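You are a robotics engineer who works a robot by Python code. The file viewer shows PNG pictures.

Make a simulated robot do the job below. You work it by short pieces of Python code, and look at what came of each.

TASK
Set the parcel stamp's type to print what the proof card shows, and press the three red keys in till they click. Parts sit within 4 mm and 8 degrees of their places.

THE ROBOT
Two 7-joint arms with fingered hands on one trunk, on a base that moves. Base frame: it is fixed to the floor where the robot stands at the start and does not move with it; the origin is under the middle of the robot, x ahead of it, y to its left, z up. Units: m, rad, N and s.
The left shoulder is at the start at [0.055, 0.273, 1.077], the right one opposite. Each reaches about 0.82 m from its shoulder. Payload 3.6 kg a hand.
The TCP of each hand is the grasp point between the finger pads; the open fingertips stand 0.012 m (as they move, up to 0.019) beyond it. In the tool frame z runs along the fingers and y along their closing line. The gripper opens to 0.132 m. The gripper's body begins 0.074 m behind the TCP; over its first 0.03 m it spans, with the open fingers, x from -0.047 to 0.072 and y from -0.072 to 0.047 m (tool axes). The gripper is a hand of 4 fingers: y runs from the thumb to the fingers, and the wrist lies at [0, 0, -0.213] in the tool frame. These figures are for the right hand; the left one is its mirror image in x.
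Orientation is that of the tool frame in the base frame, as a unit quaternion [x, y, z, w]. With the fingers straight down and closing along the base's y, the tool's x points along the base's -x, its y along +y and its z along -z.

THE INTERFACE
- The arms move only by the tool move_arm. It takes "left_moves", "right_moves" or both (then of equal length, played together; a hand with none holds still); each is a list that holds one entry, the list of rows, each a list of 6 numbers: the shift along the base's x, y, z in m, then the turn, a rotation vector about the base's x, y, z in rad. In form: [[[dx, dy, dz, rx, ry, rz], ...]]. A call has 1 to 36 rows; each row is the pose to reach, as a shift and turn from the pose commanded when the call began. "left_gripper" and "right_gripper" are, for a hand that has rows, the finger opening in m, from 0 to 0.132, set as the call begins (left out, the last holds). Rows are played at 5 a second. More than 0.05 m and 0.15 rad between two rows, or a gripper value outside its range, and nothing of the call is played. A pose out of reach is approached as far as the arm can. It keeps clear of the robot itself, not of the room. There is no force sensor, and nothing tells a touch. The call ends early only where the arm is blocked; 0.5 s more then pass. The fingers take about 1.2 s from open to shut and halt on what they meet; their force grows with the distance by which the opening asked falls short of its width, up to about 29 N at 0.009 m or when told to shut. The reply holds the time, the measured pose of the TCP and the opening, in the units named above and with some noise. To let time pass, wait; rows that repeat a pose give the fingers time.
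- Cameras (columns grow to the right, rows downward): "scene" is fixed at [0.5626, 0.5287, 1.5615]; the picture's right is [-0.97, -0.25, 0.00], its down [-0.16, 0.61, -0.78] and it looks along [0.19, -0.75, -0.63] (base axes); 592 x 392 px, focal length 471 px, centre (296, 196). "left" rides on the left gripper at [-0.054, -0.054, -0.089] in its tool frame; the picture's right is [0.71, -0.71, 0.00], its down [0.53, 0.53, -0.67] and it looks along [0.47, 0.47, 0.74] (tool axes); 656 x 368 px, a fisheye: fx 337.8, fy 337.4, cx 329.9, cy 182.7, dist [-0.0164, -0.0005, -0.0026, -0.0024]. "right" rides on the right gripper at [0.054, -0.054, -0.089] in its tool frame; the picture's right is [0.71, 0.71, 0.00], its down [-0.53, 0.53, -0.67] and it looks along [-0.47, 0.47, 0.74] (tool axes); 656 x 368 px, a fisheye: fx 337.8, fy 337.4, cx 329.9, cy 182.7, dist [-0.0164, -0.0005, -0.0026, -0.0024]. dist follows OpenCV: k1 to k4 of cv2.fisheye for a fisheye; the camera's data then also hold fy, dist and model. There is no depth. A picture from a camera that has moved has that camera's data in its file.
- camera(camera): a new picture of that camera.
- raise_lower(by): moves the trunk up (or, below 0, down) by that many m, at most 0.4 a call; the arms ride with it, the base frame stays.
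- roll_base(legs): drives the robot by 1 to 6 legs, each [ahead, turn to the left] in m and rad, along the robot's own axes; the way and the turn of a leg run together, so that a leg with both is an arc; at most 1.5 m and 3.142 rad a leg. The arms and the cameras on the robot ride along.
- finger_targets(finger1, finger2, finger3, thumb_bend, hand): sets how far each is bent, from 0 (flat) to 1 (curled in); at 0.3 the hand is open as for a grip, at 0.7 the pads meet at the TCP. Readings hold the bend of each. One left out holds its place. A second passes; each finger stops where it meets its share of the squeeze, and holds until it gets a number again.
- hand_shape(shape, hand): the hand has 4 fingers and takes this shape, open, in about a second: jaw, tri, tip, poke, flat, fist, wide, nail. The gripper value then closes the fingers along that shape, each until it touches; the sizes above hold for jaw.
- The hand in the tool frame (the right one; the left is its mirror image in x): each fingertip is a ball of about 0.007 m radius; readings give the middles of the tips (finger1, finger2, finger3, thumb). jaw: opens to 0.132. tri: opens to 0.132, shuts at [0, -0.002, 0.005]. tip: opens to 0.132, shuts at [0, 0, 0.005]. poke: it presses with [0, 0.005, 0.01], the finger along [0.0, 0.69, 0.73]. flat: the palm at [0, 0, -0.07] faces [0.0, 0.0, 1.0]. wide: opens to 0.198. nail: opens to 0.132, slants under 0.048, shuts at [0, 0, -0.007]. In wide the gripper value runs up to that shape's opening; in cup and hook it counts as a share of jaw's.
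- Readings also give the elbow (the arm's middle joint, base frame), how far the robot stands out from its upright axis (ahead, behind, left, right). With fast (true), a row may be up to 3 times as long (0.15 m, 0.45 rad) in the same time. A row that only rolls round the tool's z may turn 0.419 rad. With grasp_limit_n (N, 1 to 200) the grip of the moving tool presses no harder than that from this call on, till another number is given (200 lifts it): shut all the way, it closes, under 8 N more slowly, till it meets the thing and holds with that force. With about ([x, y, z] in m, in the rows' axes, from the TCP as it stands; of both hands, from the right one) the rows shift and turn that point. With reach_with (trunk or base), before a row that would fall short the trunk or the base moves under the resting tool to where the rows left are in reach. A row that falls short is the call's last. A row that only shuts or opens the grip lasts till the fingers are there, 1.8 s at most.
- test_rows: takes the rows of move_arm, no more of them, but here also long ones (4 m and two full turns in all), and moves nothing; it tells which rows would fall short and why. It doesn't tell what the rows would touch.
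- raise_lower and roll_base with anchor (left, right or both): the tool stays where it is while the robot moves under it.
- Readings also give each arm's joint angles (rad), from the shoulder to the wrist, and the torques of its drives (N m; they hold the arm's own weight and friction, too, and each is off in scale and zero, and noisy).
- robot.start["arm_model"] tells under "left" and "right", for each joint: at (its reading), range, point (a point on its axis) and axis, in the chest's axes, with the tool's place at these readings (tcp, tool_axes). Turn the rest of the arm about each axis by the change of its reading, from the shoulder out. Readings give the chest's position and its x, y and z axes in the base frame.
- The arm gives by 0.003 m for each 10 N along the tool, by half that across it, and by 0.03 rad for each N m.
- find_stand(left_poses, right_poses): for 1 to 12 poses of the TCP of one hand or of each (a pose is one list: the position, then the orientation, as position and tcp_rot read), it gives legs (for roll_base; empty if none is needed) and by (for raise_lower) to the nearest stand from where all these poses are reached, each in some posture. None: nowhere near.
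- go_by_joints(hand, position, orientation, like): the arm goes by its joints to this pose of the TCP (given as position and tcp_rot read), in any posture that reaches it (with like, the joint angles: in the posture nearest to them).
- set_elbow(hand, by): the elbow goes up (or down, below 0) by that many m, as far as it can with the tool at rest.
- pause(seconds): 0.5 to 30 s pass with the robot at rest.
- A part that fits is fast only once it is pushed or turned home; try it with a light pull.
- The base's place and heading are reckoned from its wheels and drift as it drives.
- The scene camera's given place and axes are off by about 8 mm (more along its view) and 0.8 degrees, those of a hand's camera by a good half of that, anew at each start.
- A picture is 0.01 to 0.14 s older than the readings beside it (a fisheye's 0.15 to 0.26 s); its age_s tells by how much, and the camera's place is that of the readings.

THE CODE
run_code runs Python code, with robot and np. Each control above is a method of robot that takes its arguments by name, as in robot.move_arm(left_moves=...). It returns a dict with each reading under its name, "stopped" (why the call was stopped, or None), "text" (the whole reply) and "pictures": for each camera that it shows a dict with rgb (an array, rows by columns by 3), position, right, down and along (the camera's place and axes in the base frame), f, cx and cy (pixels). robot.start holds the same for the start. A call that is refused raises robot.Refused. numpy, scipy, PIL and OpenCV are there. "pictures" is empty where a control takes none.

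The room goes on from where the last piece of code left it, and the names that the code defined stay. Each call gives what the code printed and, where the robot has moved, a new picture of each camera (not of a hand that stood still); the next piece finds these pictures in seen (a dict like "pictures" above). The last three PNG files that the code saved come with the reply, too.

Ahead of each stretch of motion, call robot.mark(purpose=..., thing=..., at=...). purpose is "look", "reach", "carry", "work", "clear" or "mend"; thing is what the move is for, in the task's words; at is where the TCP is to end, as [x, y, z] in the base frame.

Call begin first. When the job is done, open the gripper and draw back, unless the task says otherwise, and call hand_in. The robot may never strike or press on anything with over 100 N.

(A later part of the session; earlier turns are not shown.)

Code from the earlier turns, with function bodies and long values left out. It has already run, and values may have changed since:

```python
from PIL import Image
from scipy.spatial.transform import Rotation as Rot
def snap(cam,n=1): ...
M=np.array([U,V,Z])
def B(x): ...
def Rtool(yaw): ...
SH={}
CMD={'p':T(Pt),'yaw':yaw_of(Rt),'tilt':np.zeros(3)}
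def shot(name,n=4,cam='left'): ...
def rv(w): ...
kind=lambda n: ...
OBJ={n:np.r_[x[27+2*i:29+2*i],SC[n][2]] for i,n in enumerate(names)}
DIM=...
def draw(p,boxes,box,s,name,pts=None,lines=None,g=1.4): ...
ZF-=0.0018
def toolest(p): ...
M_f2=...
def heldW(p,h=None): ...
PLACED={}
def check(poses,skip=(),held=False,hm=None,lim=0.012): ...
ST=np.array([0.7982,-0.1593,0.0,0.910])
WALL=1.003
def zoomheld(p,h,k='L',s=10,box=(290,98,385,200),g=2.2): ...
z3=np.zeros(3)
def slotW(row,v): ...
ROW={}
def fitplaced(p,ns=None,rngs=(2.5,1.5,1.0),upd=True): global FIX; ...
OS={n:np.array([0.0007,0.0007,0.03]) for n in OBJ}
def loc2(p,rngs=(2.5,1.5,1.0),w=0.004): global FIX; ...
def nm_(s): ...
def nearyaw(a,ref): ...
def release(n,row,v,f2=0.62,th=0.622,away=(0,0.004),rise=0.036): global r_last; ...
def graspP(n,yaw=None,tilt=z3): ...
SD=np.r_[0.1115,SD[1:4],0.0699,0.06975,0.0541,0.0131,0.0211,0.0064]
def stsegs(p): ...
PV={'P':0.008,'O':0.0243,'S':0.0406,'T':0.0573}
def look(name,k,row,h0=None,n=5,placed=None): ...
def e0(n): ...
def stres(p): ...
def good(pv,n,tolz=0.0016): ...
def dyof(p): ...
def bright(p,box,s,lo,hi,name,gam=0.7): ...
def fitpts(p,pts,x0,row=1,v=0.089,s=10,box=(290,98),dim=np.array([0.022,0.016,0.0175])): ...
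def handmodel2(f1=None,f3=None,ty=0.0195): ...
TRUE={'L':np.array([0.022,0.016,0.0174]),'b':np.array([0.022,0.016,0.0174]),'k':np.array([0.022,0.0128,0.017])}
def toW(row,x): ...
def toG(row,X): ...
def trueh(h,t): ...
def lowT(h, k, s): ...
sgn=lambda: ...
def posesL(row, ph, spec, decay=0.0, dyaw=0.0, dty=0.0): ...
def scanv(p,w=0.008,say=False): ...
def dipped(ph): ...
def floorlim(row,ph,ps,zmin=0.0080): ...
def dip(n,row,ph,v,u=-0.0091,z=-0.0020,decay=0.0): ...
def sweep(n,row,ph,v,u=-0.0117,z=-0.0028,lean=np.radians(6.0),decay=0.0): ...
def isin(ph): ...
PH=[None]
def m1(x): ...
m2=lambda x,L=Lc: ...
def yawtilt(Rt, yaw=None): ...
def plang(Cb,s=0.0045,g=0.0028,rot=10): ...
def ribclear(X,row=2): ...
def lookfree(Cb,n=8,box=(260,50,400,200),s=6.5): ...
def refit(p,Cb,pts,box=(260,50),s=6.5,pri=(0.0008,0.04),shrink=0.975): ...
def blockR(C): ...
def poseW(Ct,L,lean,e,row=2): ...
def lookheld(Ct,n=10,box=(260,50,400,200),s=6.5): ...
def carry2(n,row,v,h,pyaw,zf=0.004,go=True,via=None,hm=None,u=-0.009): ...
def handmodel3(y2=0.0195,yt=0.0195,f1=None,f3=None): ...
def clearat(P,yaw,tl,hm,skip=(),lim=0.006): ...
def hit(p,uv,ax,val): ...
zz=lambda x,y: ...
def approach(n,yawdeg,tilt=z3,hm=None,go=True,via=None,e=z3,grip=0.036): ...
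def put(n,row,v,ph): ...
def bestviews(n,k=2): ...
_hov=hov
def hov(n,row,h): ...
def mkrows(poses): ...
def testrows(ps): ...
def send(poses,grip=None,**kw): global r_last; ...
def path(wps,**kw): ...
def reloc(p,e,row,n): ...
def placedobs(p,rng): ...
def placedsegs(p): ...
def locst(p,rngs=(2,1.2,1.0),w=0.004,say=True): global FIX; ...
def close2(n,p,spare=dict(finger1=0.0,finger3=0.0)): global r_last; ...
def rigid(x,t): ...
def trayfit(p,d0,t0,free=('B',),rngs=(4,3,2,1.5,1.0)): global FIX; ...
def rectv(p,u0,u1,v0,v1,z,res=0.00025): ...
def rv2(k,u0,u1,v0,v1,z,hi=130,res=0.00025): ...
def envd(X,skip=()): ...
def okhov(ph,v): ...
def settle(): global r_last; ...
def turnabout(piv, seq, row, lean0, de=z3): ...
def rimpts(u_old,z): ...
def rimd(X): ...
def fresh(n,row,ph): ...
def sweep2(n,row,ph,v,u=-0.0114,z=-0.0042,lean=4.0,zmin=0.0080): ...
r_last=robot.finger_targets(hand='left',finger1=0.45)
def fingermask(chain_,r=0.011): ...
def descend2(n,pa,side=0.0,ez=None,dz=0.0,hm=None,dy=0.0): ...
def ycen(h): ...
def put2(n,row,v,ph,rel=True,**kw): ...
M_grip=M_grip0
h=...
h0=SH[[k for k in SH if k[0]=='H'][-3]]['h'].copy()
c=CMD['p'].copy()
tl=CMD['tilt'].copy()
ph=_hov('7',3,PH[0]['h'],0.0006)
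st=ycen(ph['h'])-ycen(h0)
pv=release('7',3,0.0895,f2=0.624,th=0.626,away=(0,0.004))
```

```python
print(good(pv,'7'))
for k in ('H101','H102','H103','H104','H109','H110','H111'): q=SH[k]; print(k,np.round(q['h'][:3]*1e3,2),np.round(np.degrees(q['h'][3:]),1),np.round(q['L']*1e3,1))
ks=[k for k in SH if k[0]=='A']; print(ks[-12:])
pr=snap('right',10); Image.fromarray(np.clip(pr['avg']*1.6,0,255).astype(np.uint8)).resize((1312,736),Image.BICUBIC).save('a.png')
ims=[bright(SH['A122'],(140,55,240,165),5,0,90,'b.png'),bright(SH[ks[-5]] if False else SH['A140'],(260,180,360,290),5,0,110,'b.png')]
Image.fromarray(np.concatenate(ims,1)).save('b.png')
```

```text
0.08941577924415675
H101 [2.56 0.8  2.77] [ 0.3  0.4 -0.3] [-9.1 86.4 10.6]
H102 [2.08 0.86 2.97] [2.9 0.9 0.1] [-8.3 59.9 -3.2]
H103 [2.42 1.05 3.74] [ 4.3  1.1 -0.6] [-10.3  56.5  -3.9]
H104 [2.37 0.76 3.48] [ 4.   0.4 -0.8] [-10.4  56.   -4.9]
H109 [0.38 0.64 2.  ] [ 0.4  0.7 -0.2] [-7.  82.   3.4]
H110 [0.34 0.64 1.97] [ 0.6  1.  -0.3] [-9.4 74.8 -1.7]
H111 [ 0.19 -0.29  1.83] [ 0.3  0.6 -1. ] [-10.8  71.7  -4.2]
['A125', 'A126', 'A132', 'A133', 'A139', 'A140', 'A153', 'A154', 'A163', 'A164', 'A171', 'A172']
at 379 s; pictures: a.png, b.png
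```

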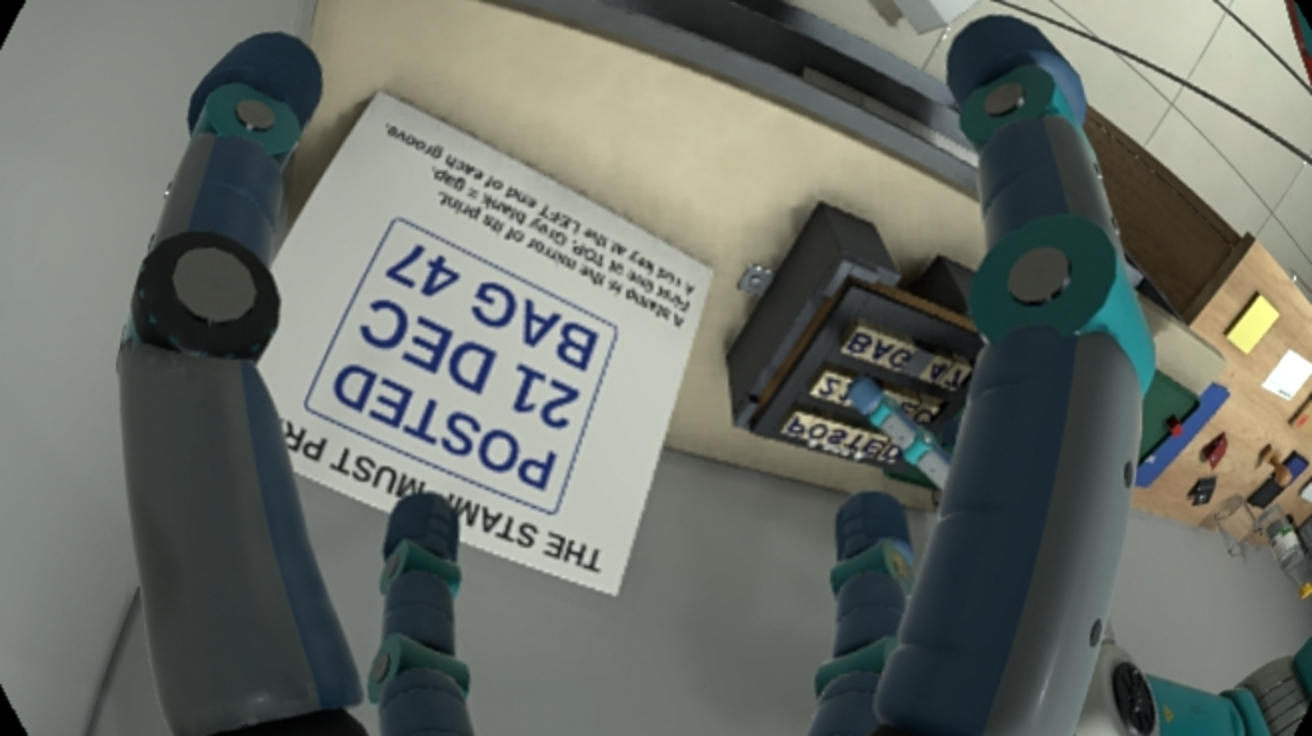

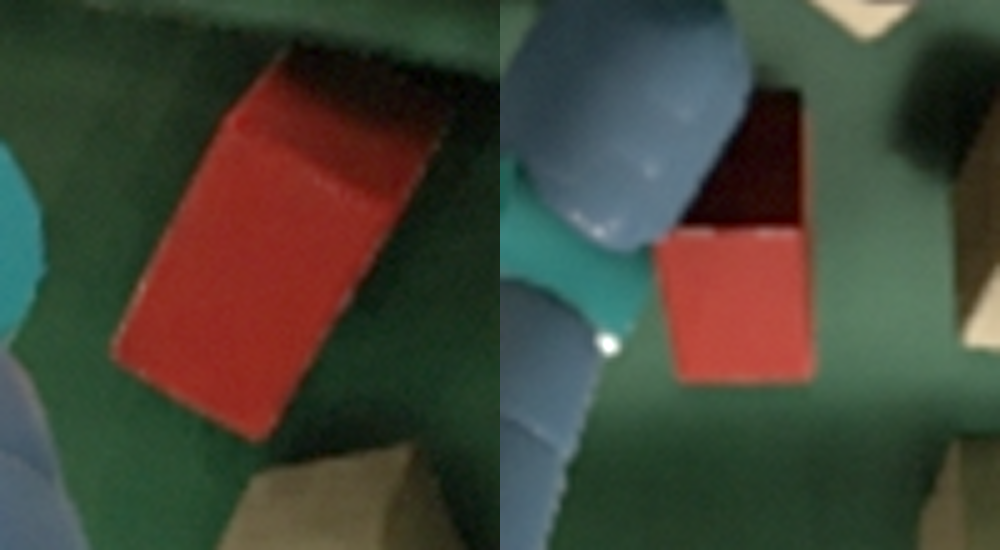

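```python
print(TRUE, PV, {n:np.round(OBJ[n],4) for n in ('k1','k2','k3')})
sp05=lambda s:[(s*0.04,0,-0.082),(s*0.074,0,-0.045),(s*0.096,0,-0.009)]
hmk=handmodel3(0.0235,0.0235,f1=sp05(-1),f3=sp05(1)); HGk=handmodel2(f1=sp05(-1),f3=sp05(1),ty=0.0165)
ps=approach('k1',102,go=False,e=e0('k1'),hm=hmk); yaw=nearyaw(OBJ['k1'][2],np.radians(102)); print(clearat(graspP('k1',yaw,z3),yaw,z3,hmk,('k1',),0.02))
print(SD,ST)
```

```text
{'L': array([0.022 , 0.016 , 0.0174]), 'b': array([0.022 , 0.016 , 0.0174]), 'k': array([0.022 , 0.0128, 0.017 ])} {'P': 0.008, 'O': 0.0243, 'S': 0.0406, 'T': 0.0573, 'Eb': np.float64(0.07423933823010596), 'Db': np.float64(0.09216139336646123), '2': np.float64(0.008614692278397666), '1': np.float64(0.02471703964195742), 'b2': np.float64(0.061938469160475226), 'Da': np.float64(0.05630756926930135), 'Ea': np.float64(0.07212958157690316), 'C': np.float64(0.09040596699345588), 'B': 0.0086, 'A': np.float64(0.02468677911725091), 'G': np.float64(0.040545651879308586), 'b1': np.float64(0.056578244825093035), '4': np.float64(0.07293780504652114), '7': np.float64(0.08941577924415675)} {'k1': array([0.8947, 0.0649, 1.7869]), 'k2': array([ 0.8048,  0.1896, -0.0211]), 'k3': array([0.767 , 0.2962, 1.2103])}
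k1 yaw 102.4 q7 -0.19
rows 14 near: {'wall': ('f1', 13, 5.4)}
at grasp {'wall': ('f1', 5.9)}
{'wall': ('f1', 5.9), 'R': ('f2', 18.5), '9': ('f3', 14.0)}
[0.1121 0.0231 0.04   0.0079 0.07   0.0698 0.0545 0.0128 0.0211 0.0062] [ 0.7994 -0.1584 -0.0029  0.9122]
at 379 s; pictures: none, as the robot has not moved
```

```python
print(WALL)
Image.fromarray(np.concatenate([rv2(k,0.93,1.04,-0.04,0.20,0.8195,hi=110,res=0.0004) for k in ('A153','A163','A139','A171')],0)).resize((900,1650)).save('a.png')
```

```text
1.003
at 379 s; pictures: a.png
```

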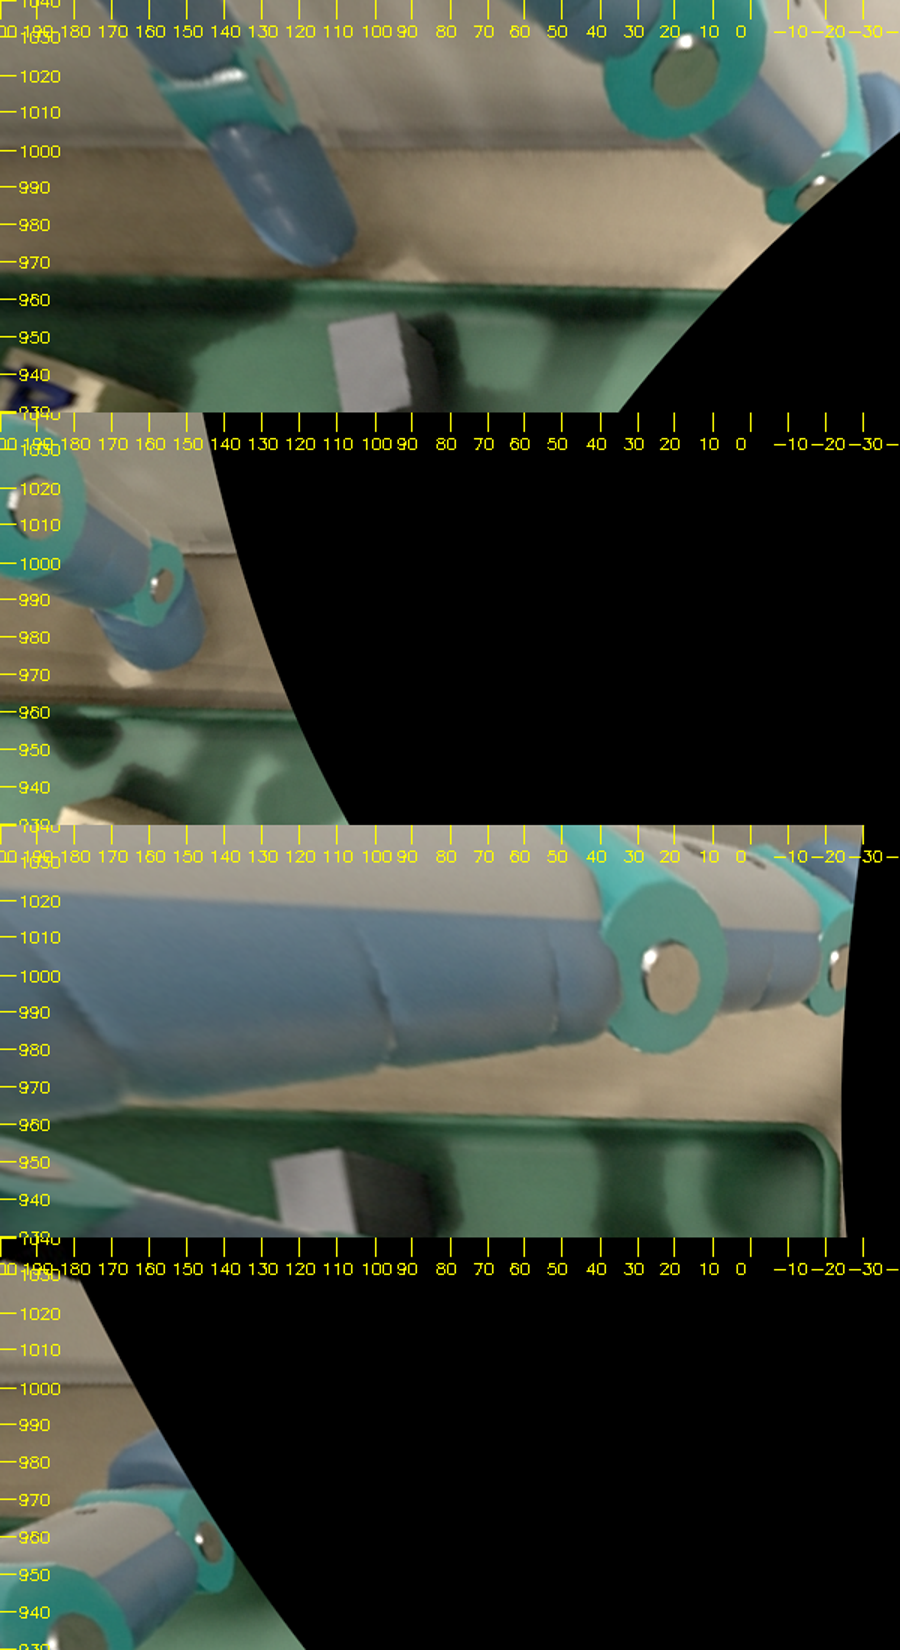

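```python
pa=approach('k1',102,e=e0('k1')+[0.003,0,0],hm=hmk,grip=0.034); print(pa['d'][:3],r_last['left_fingertips'])
```

```text
k1 yaw 102.4 q7 -0.19
rows 14 near: {'wall': ('f1', 13, 8.4)}
at grasp {'wall': ('f1', 5.9)}
t 382.4 n 14 at [0.8929 0.0626 0.8602] err mm [ 0.1  0.5 -1.8] deg [ 0.22  0.05 -0.03] gap 0.0336 
loc rms 0.32 227 moved {}
vis-cmd [ 2.81 -0.69 -2.23] [ 0.27  0.04 -0.05] | cam-cmd [-0.6 -0.6 -1. ] | tcp-cmd [ 0.1  0.5 -1.8]
k1 [0.8946 0.0647] 102.5 pts 48 bend [0.04, 0.6, 0.05, 0.6]
[ 0.0034 -0.0001 -0.0012] [[-0.0961, -0.0003, -0.0097], [0.0, 0.0244, 0.0053], [0.0957, -0.001, -0.0105], [0.0002, -0.0235, 0.0046]]
at 382 s; pictures: scene, left, a.png
```

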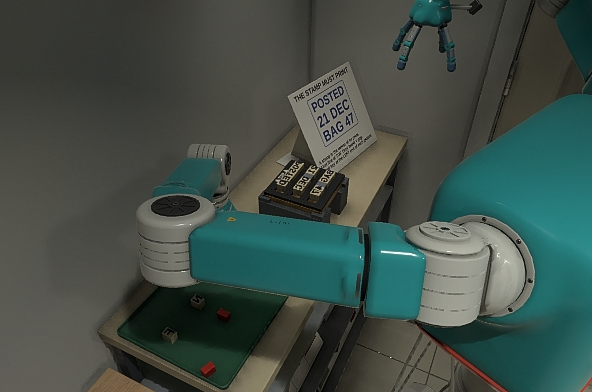

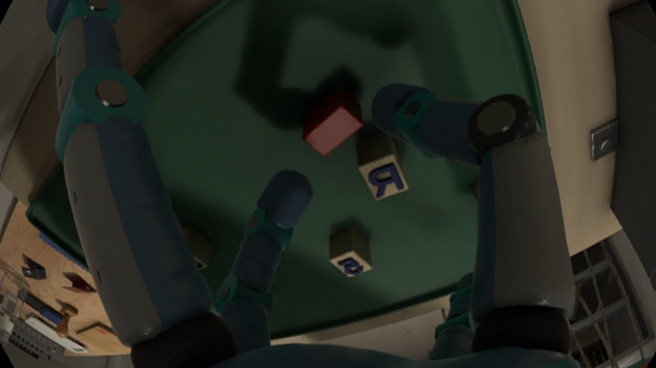

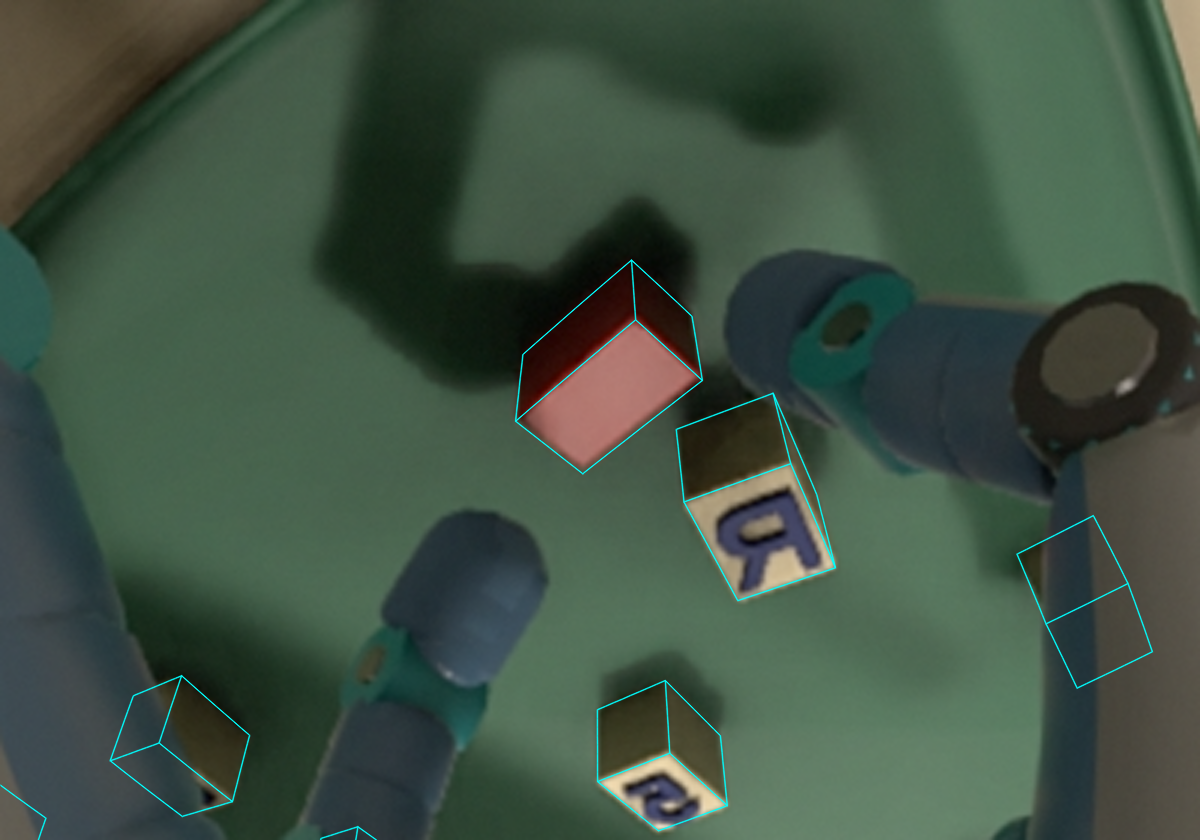

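```python
pd=descend2('k1',pa,ez=-0.0015,hm=hmk); bright(pd,(280,90,400,200),8,0,110,'b.png');
```

```text
rows 5 near: {}
t 383.7 n 5 at [0.8937 0.0632 0.8427] err mm [ 0.9 -0.8 -0. ] deg [ 0.22  0.05 -0.12] gap 0.0336 
tq [15.   6.2  5.8 -0.4]
loc rms 0.31 232 moved {}
vis-cmd [ 1.22 -0.29 -1.94] [ 0.35  0.14 -0.12] | cam-cmd [ 0.7 -0.5 -0.5] | tcp-cmd [ 0.9 -0.8 -0. ]
k1 [0.8946 0.0647] 102.6 pts 67 bend [0.04, 0.6, 0.05, 0.6]
to go tool [-0.99 -0.73 -0.44] yaw 0.24
at 384 s; pictures: scene, left, a.png, b.png
```

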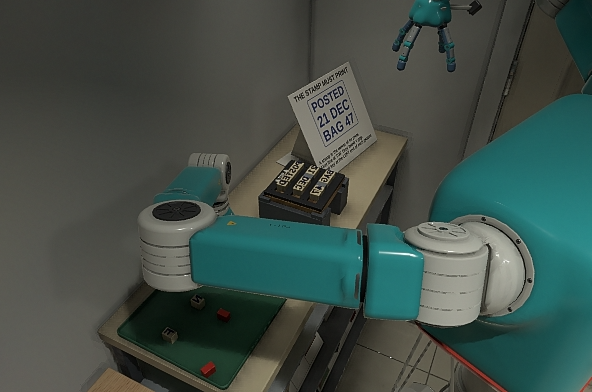

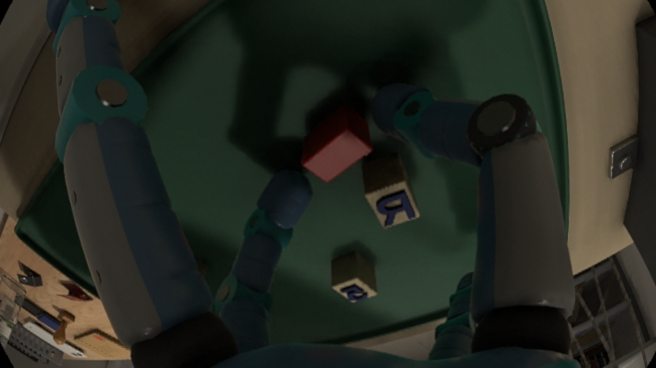

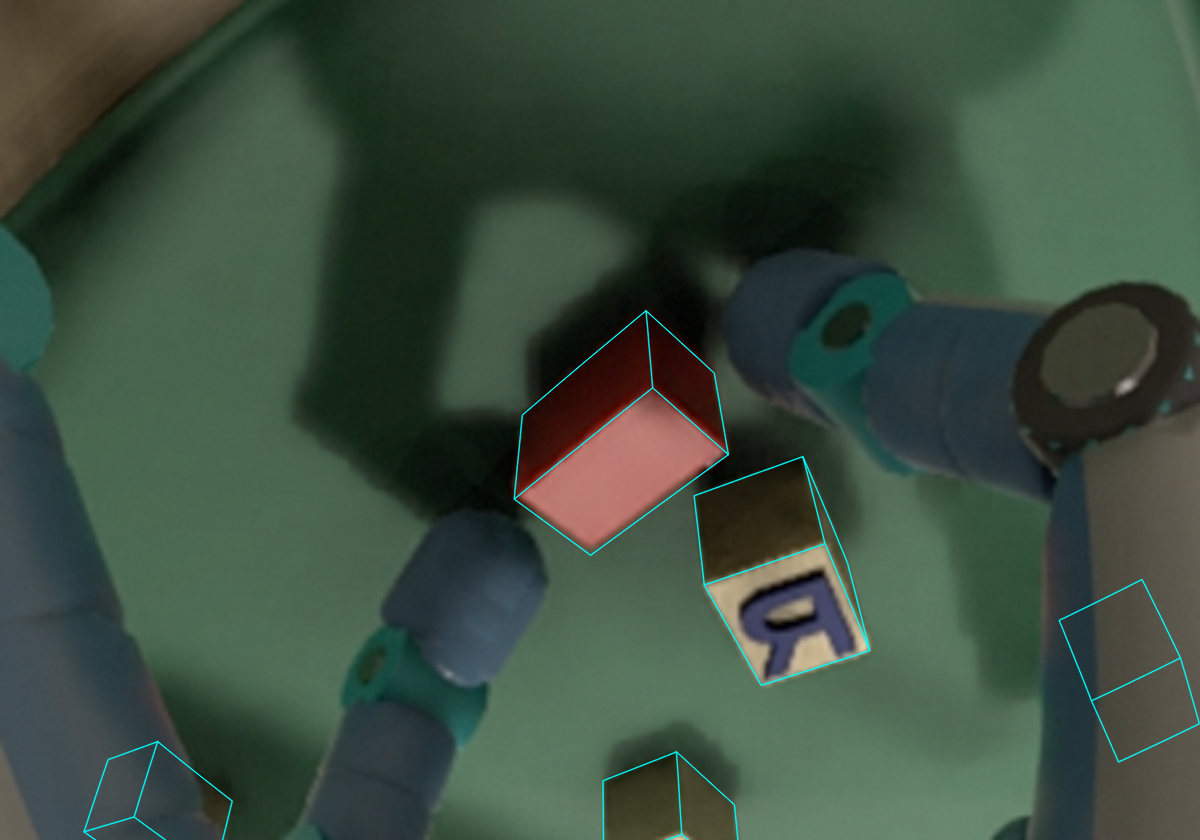

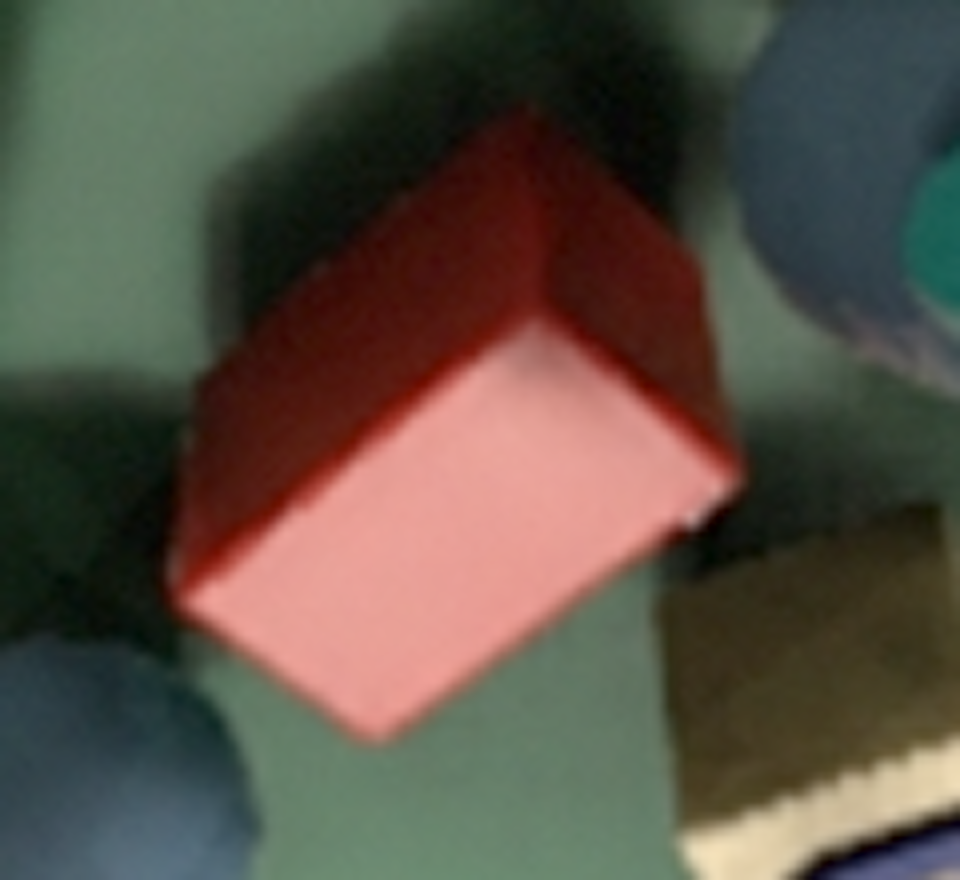

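```python
h=close2('k1',pd,spare=dict(finger3=0.0))
viak=[(0.872,0.04,0.925,118,0.2),(0.85,-0.03,0.958,150,0.7)]
ps=carry2('k1',1,0.1105,h,180,go=False,via=viak,hm=HGk); print(check(ps,held=True,hm=HGk,lim=0.016,skip=('k1',)))
print([ (np.round(p_,3).tolist(),round(np.degrees(y))) for p_,y,t in ps][::2]); print({n:round(toG(ROW[n],np.r_[PLACED[n][:2],0])[1]*1e3,1) for n in PLACED})
```

```text
tips [[-0.0961, -0.0003, -0.0097], [0.0005, 0.0167, 0.0058], [0.0988, -0.0002, -0.011], [0.0003, -0.0156, 0.0055]] fingers
in hand mm [1.87 3.21 5.59] deg [-0.18 -2.22  0.6 ] sd [0.35 0.36 0.59 0.78 0.55 0.51] rms 0.16 57
dy 2.66
Traceback (most recent call last):
  File "code244", line 1, in <module>
    h=close2('k1',pd,spare=dict(finger3=0.0))
  File "code161", line 9, in close2
    assert abs(h[0])<0.0035 and -0.002<h[2]<0.0036 and np.abs(h[3:]+CMD['tilt']).max()<0.09; return h
           ^^^^^^^^^^^^^^^^^^^^^^^^^^^^^^^^^^^^^^^^^^^^^^^^^^^^^^^^^^^^^^^^^^^^^^^^^^^^^^^^
AssertionError
at 385 s; pictures: scene, left, b.png
```

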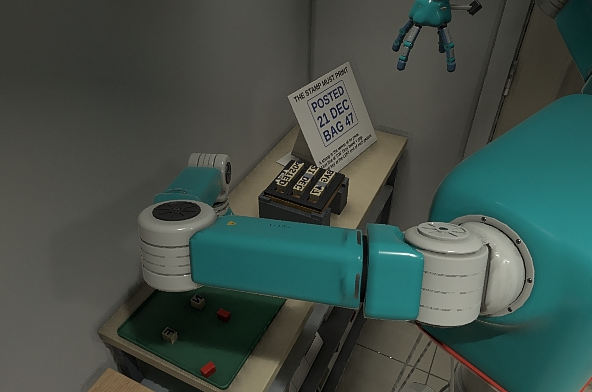

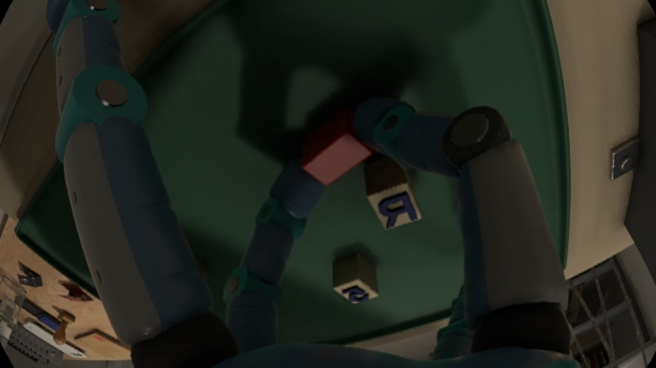

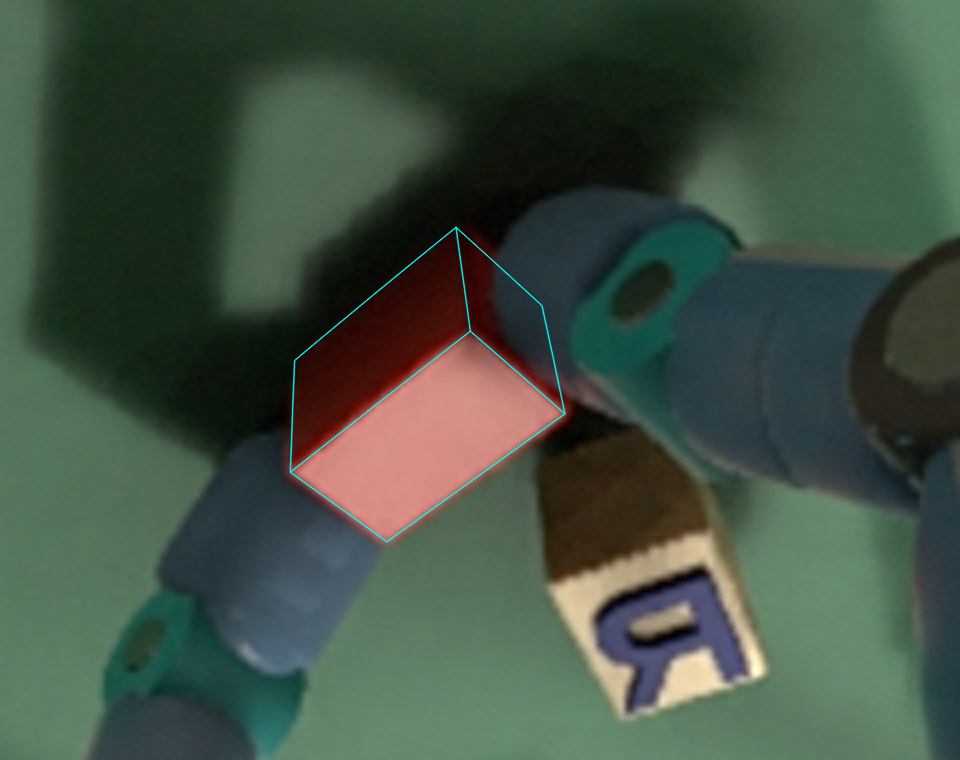

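```python
KREF={}
def keyref(n):
    p=shot(nm_('G'),6); p['mask']=M_grip|M_f2*0; OS[n]=np.array([0.002,0.002,0.04]); loc2(p); P_,R_=toolest(p); x=OBJ[n]
    top=R_.T@(np.r_[x[:2],ZF+DIM['k'][2]]-P_); Rb=R_.T@M@Rtool(nearyaw(x[2],CMD['yaw'])); h=np.r_[top,Rot.from_matrix(Rb).as_rotvec()]
    print('key in hand',np.round(h[:3]*1e3,2),np.round(np.degrees(h[3:]),2),'pts',len(p['ob'].get(n,[]))); KREF[n]=h
    Image.fromarray(zoomheld(p,h,'k',s=4,box=(230,50,470,240))).save('b.png'); return h
h=keyref('k1')
viak=[(0.872,0.04,0.925,118,0.2),(0.85,-0.03,0.958,150,0.7)]
ps=carry2('k1',1,0.1105,h,180,go=False,via=viak,hm=HGk); print(check(ps,held=True,hm=HGk,lim=0.016,skip=('k1',)))
print([ (np.round(p_,3).tolist(),round(np.degrees(y))) for p_,y,t in ps][::2]); print({n:round(toG(ROW[n],np.r_[PLACED[n][:2],0])[1]*1e3,1) for n in PLACED})
```

```text
loc rms 0.32 190 moved {'k1': [1.0, 0.3, -1.0]}
vis-cmd [ 2.74 -0.33 -1.56] [ 0.26  0.05 -0.15] | cam-cmd [ 0.6 -0.6 -0.4] | tcp-cmd [ 0.9 -0.9  0.1]
key in hand [-0.24  1.29  2.54] [0.27 0.   0.74] pts 49
rows 18 near: {'stamp': ('held', 17, 3.5), '@Db': ('held', 17, 1.2)}
rows 18 near: {'wall': ('f1', 0, 7.9), 'stamp': ('held', 17, 3.5), 'R': ('held', 0, 7.4), '9': ('f3', 0, 15.8), '@P': ('f3', 17, 14.1), '@O': ('f3', 17, 14.2), '@Db': ('held', 17, 1.2), '@C': ('f2', 17, 10.3), 'cradle': ('held', 17, 15.8)}
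{'wall': ('f1', 0, 7.9), 'stamp': ('held', 17, 3.5), 'R': ('held', 0, 7.4), '9': ('f3', 0, 15.8), '@P': ('f3', 17, 14.1), '@O': ('f3', 17, 14.2), '@Db': ('held', 17, 1.2), '@C': ('f2', 17, 10.3), 'cradle': ('held', 17, 15.8)}
[([0.893, 0.064, 0.846], 102), ([0.885, 0.055, 0.892], 108), ([0.87, 0.033, 0.928], 121), ([0.861, 0.005, 0.941], 134), ([0.852, -0.023, 0.955], 147), ([0.846, -0.05, 0.961], 160), ([0.841, -0.076, 0.965], 173), ([0.839, -0.1, 0.95], 180), ([0.839, -0.104, 0.936], 180)]
{'P': np.float64(8.3), 'O': np.float64(24.4), 'S': np.float64(40.6), 'T': np.float64(56.7), 'Eb': np.float64(72.9), 'Db': np.float64(92.0), '2': np.float64(8.3), '1': np.float64(24.3), 'b2': np.float64(40.3), 'Da': np.float64(56.3), 'Ea': np.float64(72.3), 'C': np.float64(90.4), 'B': np.float64(8.6), 'A': np.float64(24.7), 'G': np.float64(40.5), 'b1': np.float64(56.6), '4': np.float64(72.9), '7': np.float64(89.4)}
at 385 s; pictures: b.png
```

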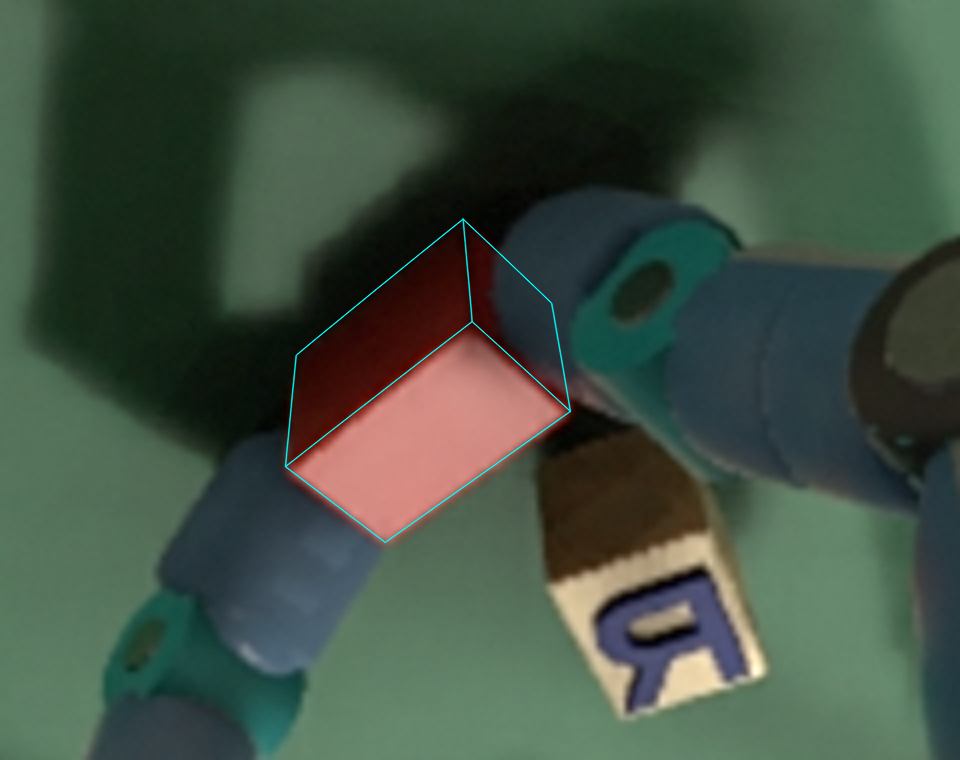

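```python
def hovk(n,row,h):
    k='k'; p,f,yw,ax=look(nm_('H'),k,row,h); p['f'],p['yw'],p['ax']=f,yw,ax; hh=p['h']
    a_=rv(hh[3:])@[0,0,1]; yc=(hh[:3]+a_*(0.0055-hh[2])/a_[2])[1]
    t1=hh[2]-(KREF[n][2]-0.0018); t2=(yc-0.0003)/0.55; t=0.6*t1+0.4*t2; p['ht']=trueh(hh,t); P_,R_=toolest(p)
    lo,hi=lowT(p['ht'],k,sgn()); p['lt']=lo; p['L']=toG(row,R_@lo+P_); p['Hi']=toG(row,R_@hi+P_)
    tp=np.array(r_last['left_fingertips'])[[1,3]]; p['tips']=toG(row,tp@R_.T+P_)
    print('t',np.round([t1*1e3,t2*1e3],1),'near edge',np.round(p['L']*1e3,2),'far edge',np.round(p['Hi']*1e3,2),'tips u,z',np.round(p['tips'][:,[0,2]].ravel()*1e3,1),'tq',np.round(r_last['left_joint torques'][:5],1))
    nb=[m for m in PLACED if np.linalg.norm(PLACED[m][:2]-CMD['p'][:2])<0.04 and ROW[m]==row]; p['fit']=fitplaced(p,nb) if nb else {}
    draw(p,[heldW(p)],(230,40,450,230),4.5,'a.png',None,stsegs(p),g=2); return p
_hovL=hov
def hov(n,row,h): return hovk(n,row,h) if kind(n)=='k' else _hovL(n,row,h)
ph=fresh('k1',1,carry2('k1',1,0.1108,h,180,via=viak,hm=HGk))
```

```text
rows 18 near: {'stamp': ('held', 17, 3.5), '@Db': ('held', 17, 1.5)}
t 388.7 n 18 at [ 0.8383 -0.105   0.9347] err mm [-0.4 -1.  -0.7] deg [ 0.19  0.2  -0.27] gap 0.0837 
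in hand mm [-0.08  1.77  2.25] deg [0.64 0.   0.36] sd [0.26 0.26 0.38 0.65 0.5  0.33] rms 0.15 67
loc rms 0.2 468 sd [0.09 0.12 0.17] vis-cmd [-0.25 -0.59  0.35] [ 0.04  0.43 -0.19] | cam-cmd [-0.3  0.3 -0.7] | tcp-cmd [-0.4 -1.  -0.7]
foot u,v,z mm [  0.71 110.04   4.48] yaw -0.57 lean u,v [-11.01   0.  ]
t [1.5 2.6] near edge [ -9.46 111.2    4.26] far edge [ 12.13 110.98   8.49] tips u,z [-16.6  14.8  15.2  20.9] tq [16.1  5.1  6.  -0.3 -0.2]
  Eb u,v,z [-0.12 72.09 -8.4 ] yaw 0.1 sd [0.19 0.45 0.55] rms 0.28 31
at 389 s; pictures: scene, left, a.png
```

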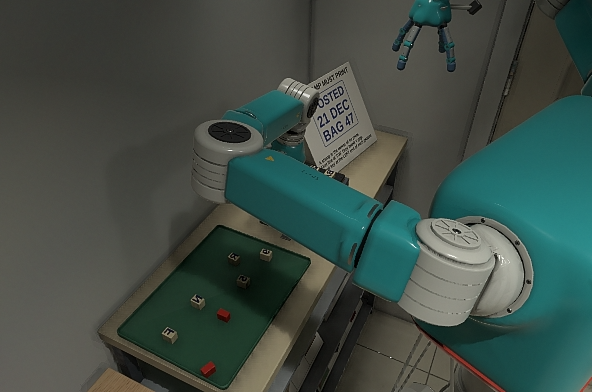

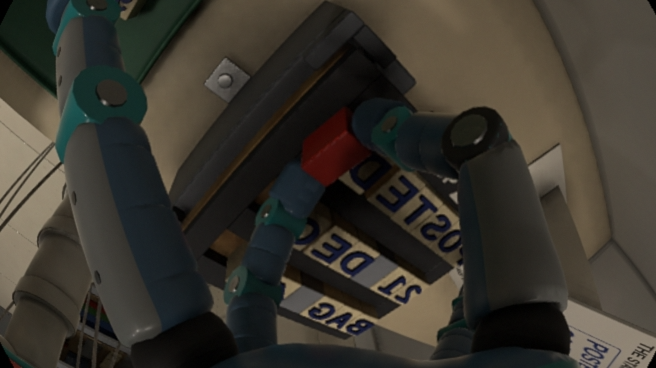

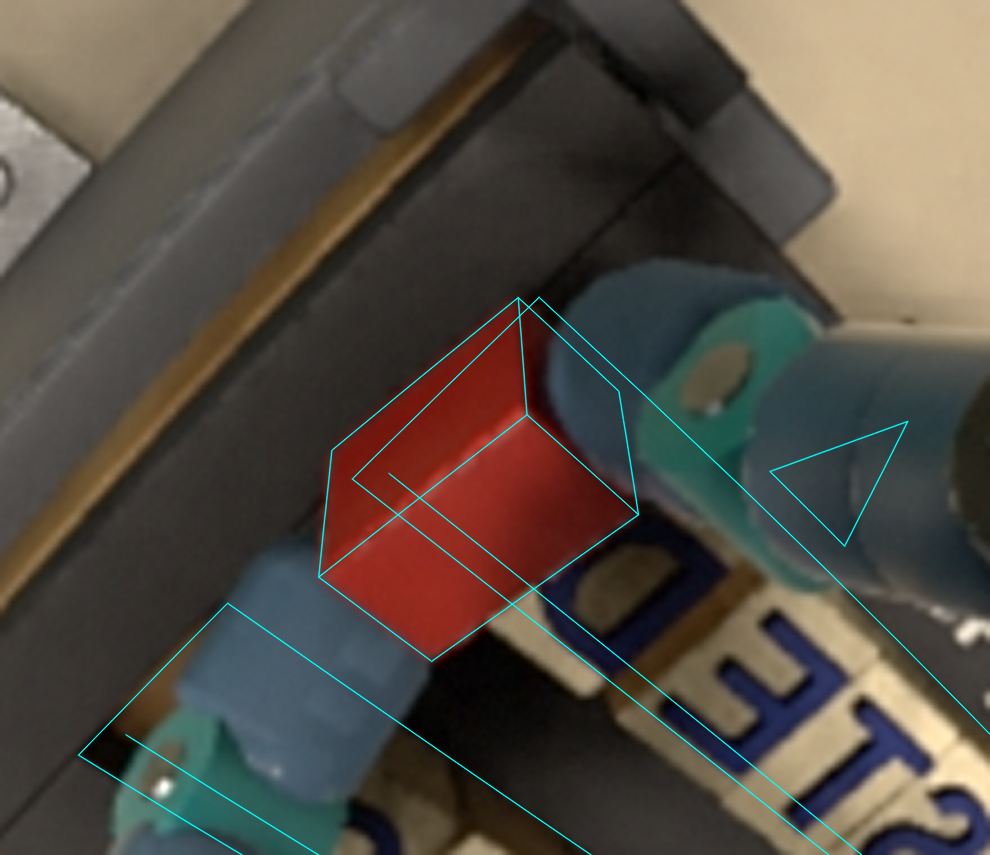

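```python
def packk(n,row,ph,vp,z=0.0022,u=-0.0092):
    L=ph['L']; robot.mark(purpose='carry',thing='red key',at=[float(x) for x in B(CMD['p']+[0,vp-L[1],-0.008])])
    sp=[(u,L[1]+(vp-L[1])*a,L[2]+(z-L[2])*b,0) for a,b in [(0.3,0.6),(0.65,0.95),(0.9,1),(1,1),(1,1)][:4]]
    send(posesL(row,ph,sp,0.0,-ph['yw']*0.8)); q=hov(n,row,ph['h']); return q
PLACED['Db']=slotW(1,0.0895)
ph=packk('k1',1,ph,0.1034); PH[0]=ph
```

```text
t 389.6 n 4 at [ 0.8377 -0.112   0.9326] err mm [-1.1 -0.3 -0.7] deg [-0.26  0.08 -0.12] gap 0.0837 
in hand mm [-0.25  1.63  2.08] deg [0.58 0.26 0.4 ] sd [0.28 0.26 0.44 0.63 0.5  0.37] rms 0.12 68
loc rms 0.2 469 sd [0.09 0.1  0.17] vis-cmd [ 0.12  0.92 -1.78] [-0.4   0.11 -0.21] | cam-cmd [ 0.1 -1.5  0.5] | tcp-cmd [-1.1 -0.3 -0.7]
foot u,v,z mm [  1.54 103.77   0.5 ] yaw -0.08 lean u,v [-11.26   0.61]
t [1.3 2.4] near edge [ -8.7  104.73   0.01] far edge [ 12.87 104.7    4.33] tips u,z [-15.9  10.5  15.8  16.8] tq [16.8  5.4  6.  -0.4 -0.2]
  Eb u,v,z [-0.16 71.71 -8.47] yaw -0.5 sd [0.18 0.44 0.52] rms 0.29 32
at 390 s; pictures: scene, left, a.png
```

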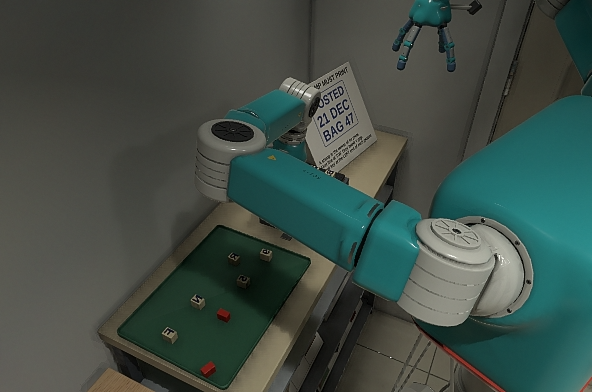

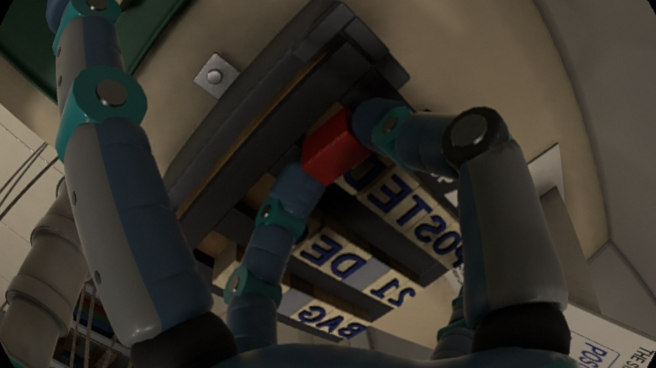

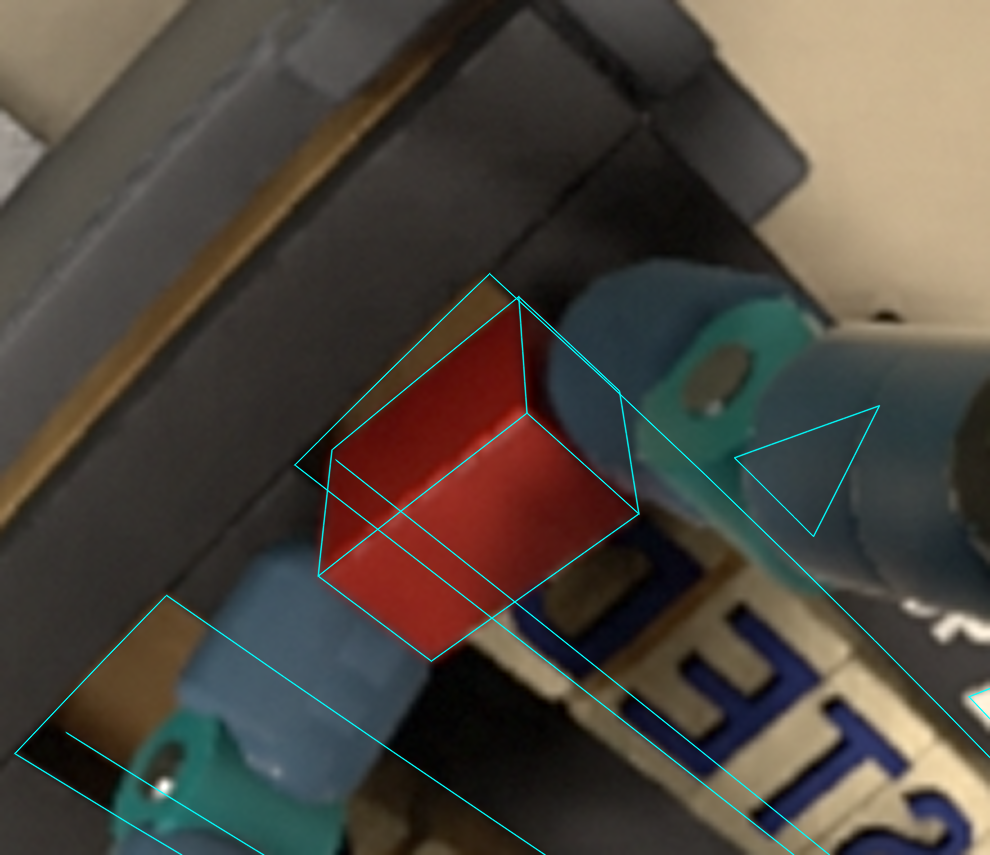

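```python
def sweepk(n,row,ph,v,u=-0.0113,lean=2.5,zmin=0.0086,z=-0.0045):
    L=ph['L']; dl=np.radians(lean)+np.arcsin(ph['ax'][0]); dl=float(np.clip(dl,-0.18,0.02)); du=u-L[0]
    sp=[(L[0]+du*0.2,L[1]+(v-L[1])*0.7,min(L[2],-0.0012)-0.0006,dl*0.1),(L[0]+du*0.5,v,-0.0026,dl*0.25),(L[0]+du*0.9,v,-0.003,dl*0.45),(u-0.0001,v,-0.0035,dl*0.75),(u+0.0001,v,z,dl*0.95),(u+0.0002,v,z,dl)]
    send(floorlim(row,ph,posesL(row,ph,sp,0.0,-ph['yw']*0.5),zmin)); settle(); q=hov(n,row,ph['h']); isin(q); return q
h0=ph['h'].copy(); L=ph['L']
sp=[(-0.0089,0.1043,-0.001,-0.01),(-0.0091,0.1041,-0.0019,-0.02)]
send(floorlim(1,ph,posesL(1,ph,sp,0.4,0),0.0086)); ph=hov('k1',1,ph['h']); PH[0]=ph
if ph['L'][2]<-0.0003 and ph['L'][0]>-0.0110 and abs(ph['h'][4]-h0[4])<0.05:
    ph=sweepk('k1',1,ph,0.1042); PH[0]=ph; print('strain mm',round((ycen(ph['h'])-ycen(h0))*1e3,2),'turn deg',np.round(np.degrees(ph['h'][3:]-h0[3:]),1),r_last['left_fingertips'])
```

```text
t 390.2 n 2 at [ 0.8381 -0.1112  0.9308] err mm [-0.8  0.5 -0.3] deg [-0.17 -0.24 -0.19] gap 0.0837 
in hand mm [-0.26  1.64  2.07] deg [0.73 0.41 0.28] sd [0.32 0.29 0.48 0.68 0.53 0.4 ] rms 0.11 66
loc rms 0.21 465 sd [0.09 0.09 0.17] vis-cmd [ 0.12 -1.25 -1.05] [-0.09 -0.18 -0.26] | cam-cmd [ 0.2 -1.1 -0.1] | tcp-cmd [-0.8  0.5 -0.3]
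foot u,v,z mm [  1.33 101.65  -1.  ] yaw -0.07 lean u,v [-10.57   0.47]
t [1.3 2.3] near edge [ -8.91 102.6   -1.38] far edge [ 12.71 102.57   2.68] tips u,z [-16.    9.2  15.8  15.1] tq [17.   4.8  6.2 -0.7 -0.1]
  Eb u,v,z [-0.19 71.39 -8.82] yaw -0.1 sd [0.19 0.41 0.52] rms 0.25 32
t 391.7 n 6 at [ 0.8391 -0.1107  0.9277] err mm [-0.2 -0.6 -0.5] deg [ 0.17 -0.18  0.  ] gap 0.0837 
in hand mm [-0.01  1.93  2.5 ] deg [0.62 0.27 0.08] sd [0.28 0.26 0.43 0.65 0.48 0.39] rms 0.15 69
loc rms 0.19 452 sd [0.11 0.11 0.16] vis-cmd [-0.49 -0.91 -1.53] [ 0.08  0.2  -0.05] | cam-cmd [-1.2 -1.4  0.5] | tcp-cmd [-0.3 -0.6 -0.5]
foot u,v,z mm [ -1.96 103.42  -4.91] yaw 0.37 lean u,v [-2.01  0.17]
t [1.8 2.9] near edge [-11.93 104.54  -3.25] far edge [ 10.06 104.69  -2.47] tips u,z [-17.2   8.2  15.1   9.3] tq [17.6  5.9  5.5 -0.5 -0.1]
  Eb u,v,z [ 0.3  72.63 -7.48] yaw 0.8 sd [0.28 0.45 0.51] rms 0.24 34
  Db u,v,z [-0.02 89.29 -7.55] yaw 0.1 sd [0.5  0.72 0.86] rms 0.08 14
face -12.04 IN
strain mm 0.07 turn deg [ 0.   0.  -0.3] [[-0.0961, -0.0003, -0.0097], [0.0005, 0.0167, 0.0058], [0.0988, -0.0002, -0.011], [0.0003, -0.0156, 0.0055]]
at 392 s; pictures: scene, left, a.png
```

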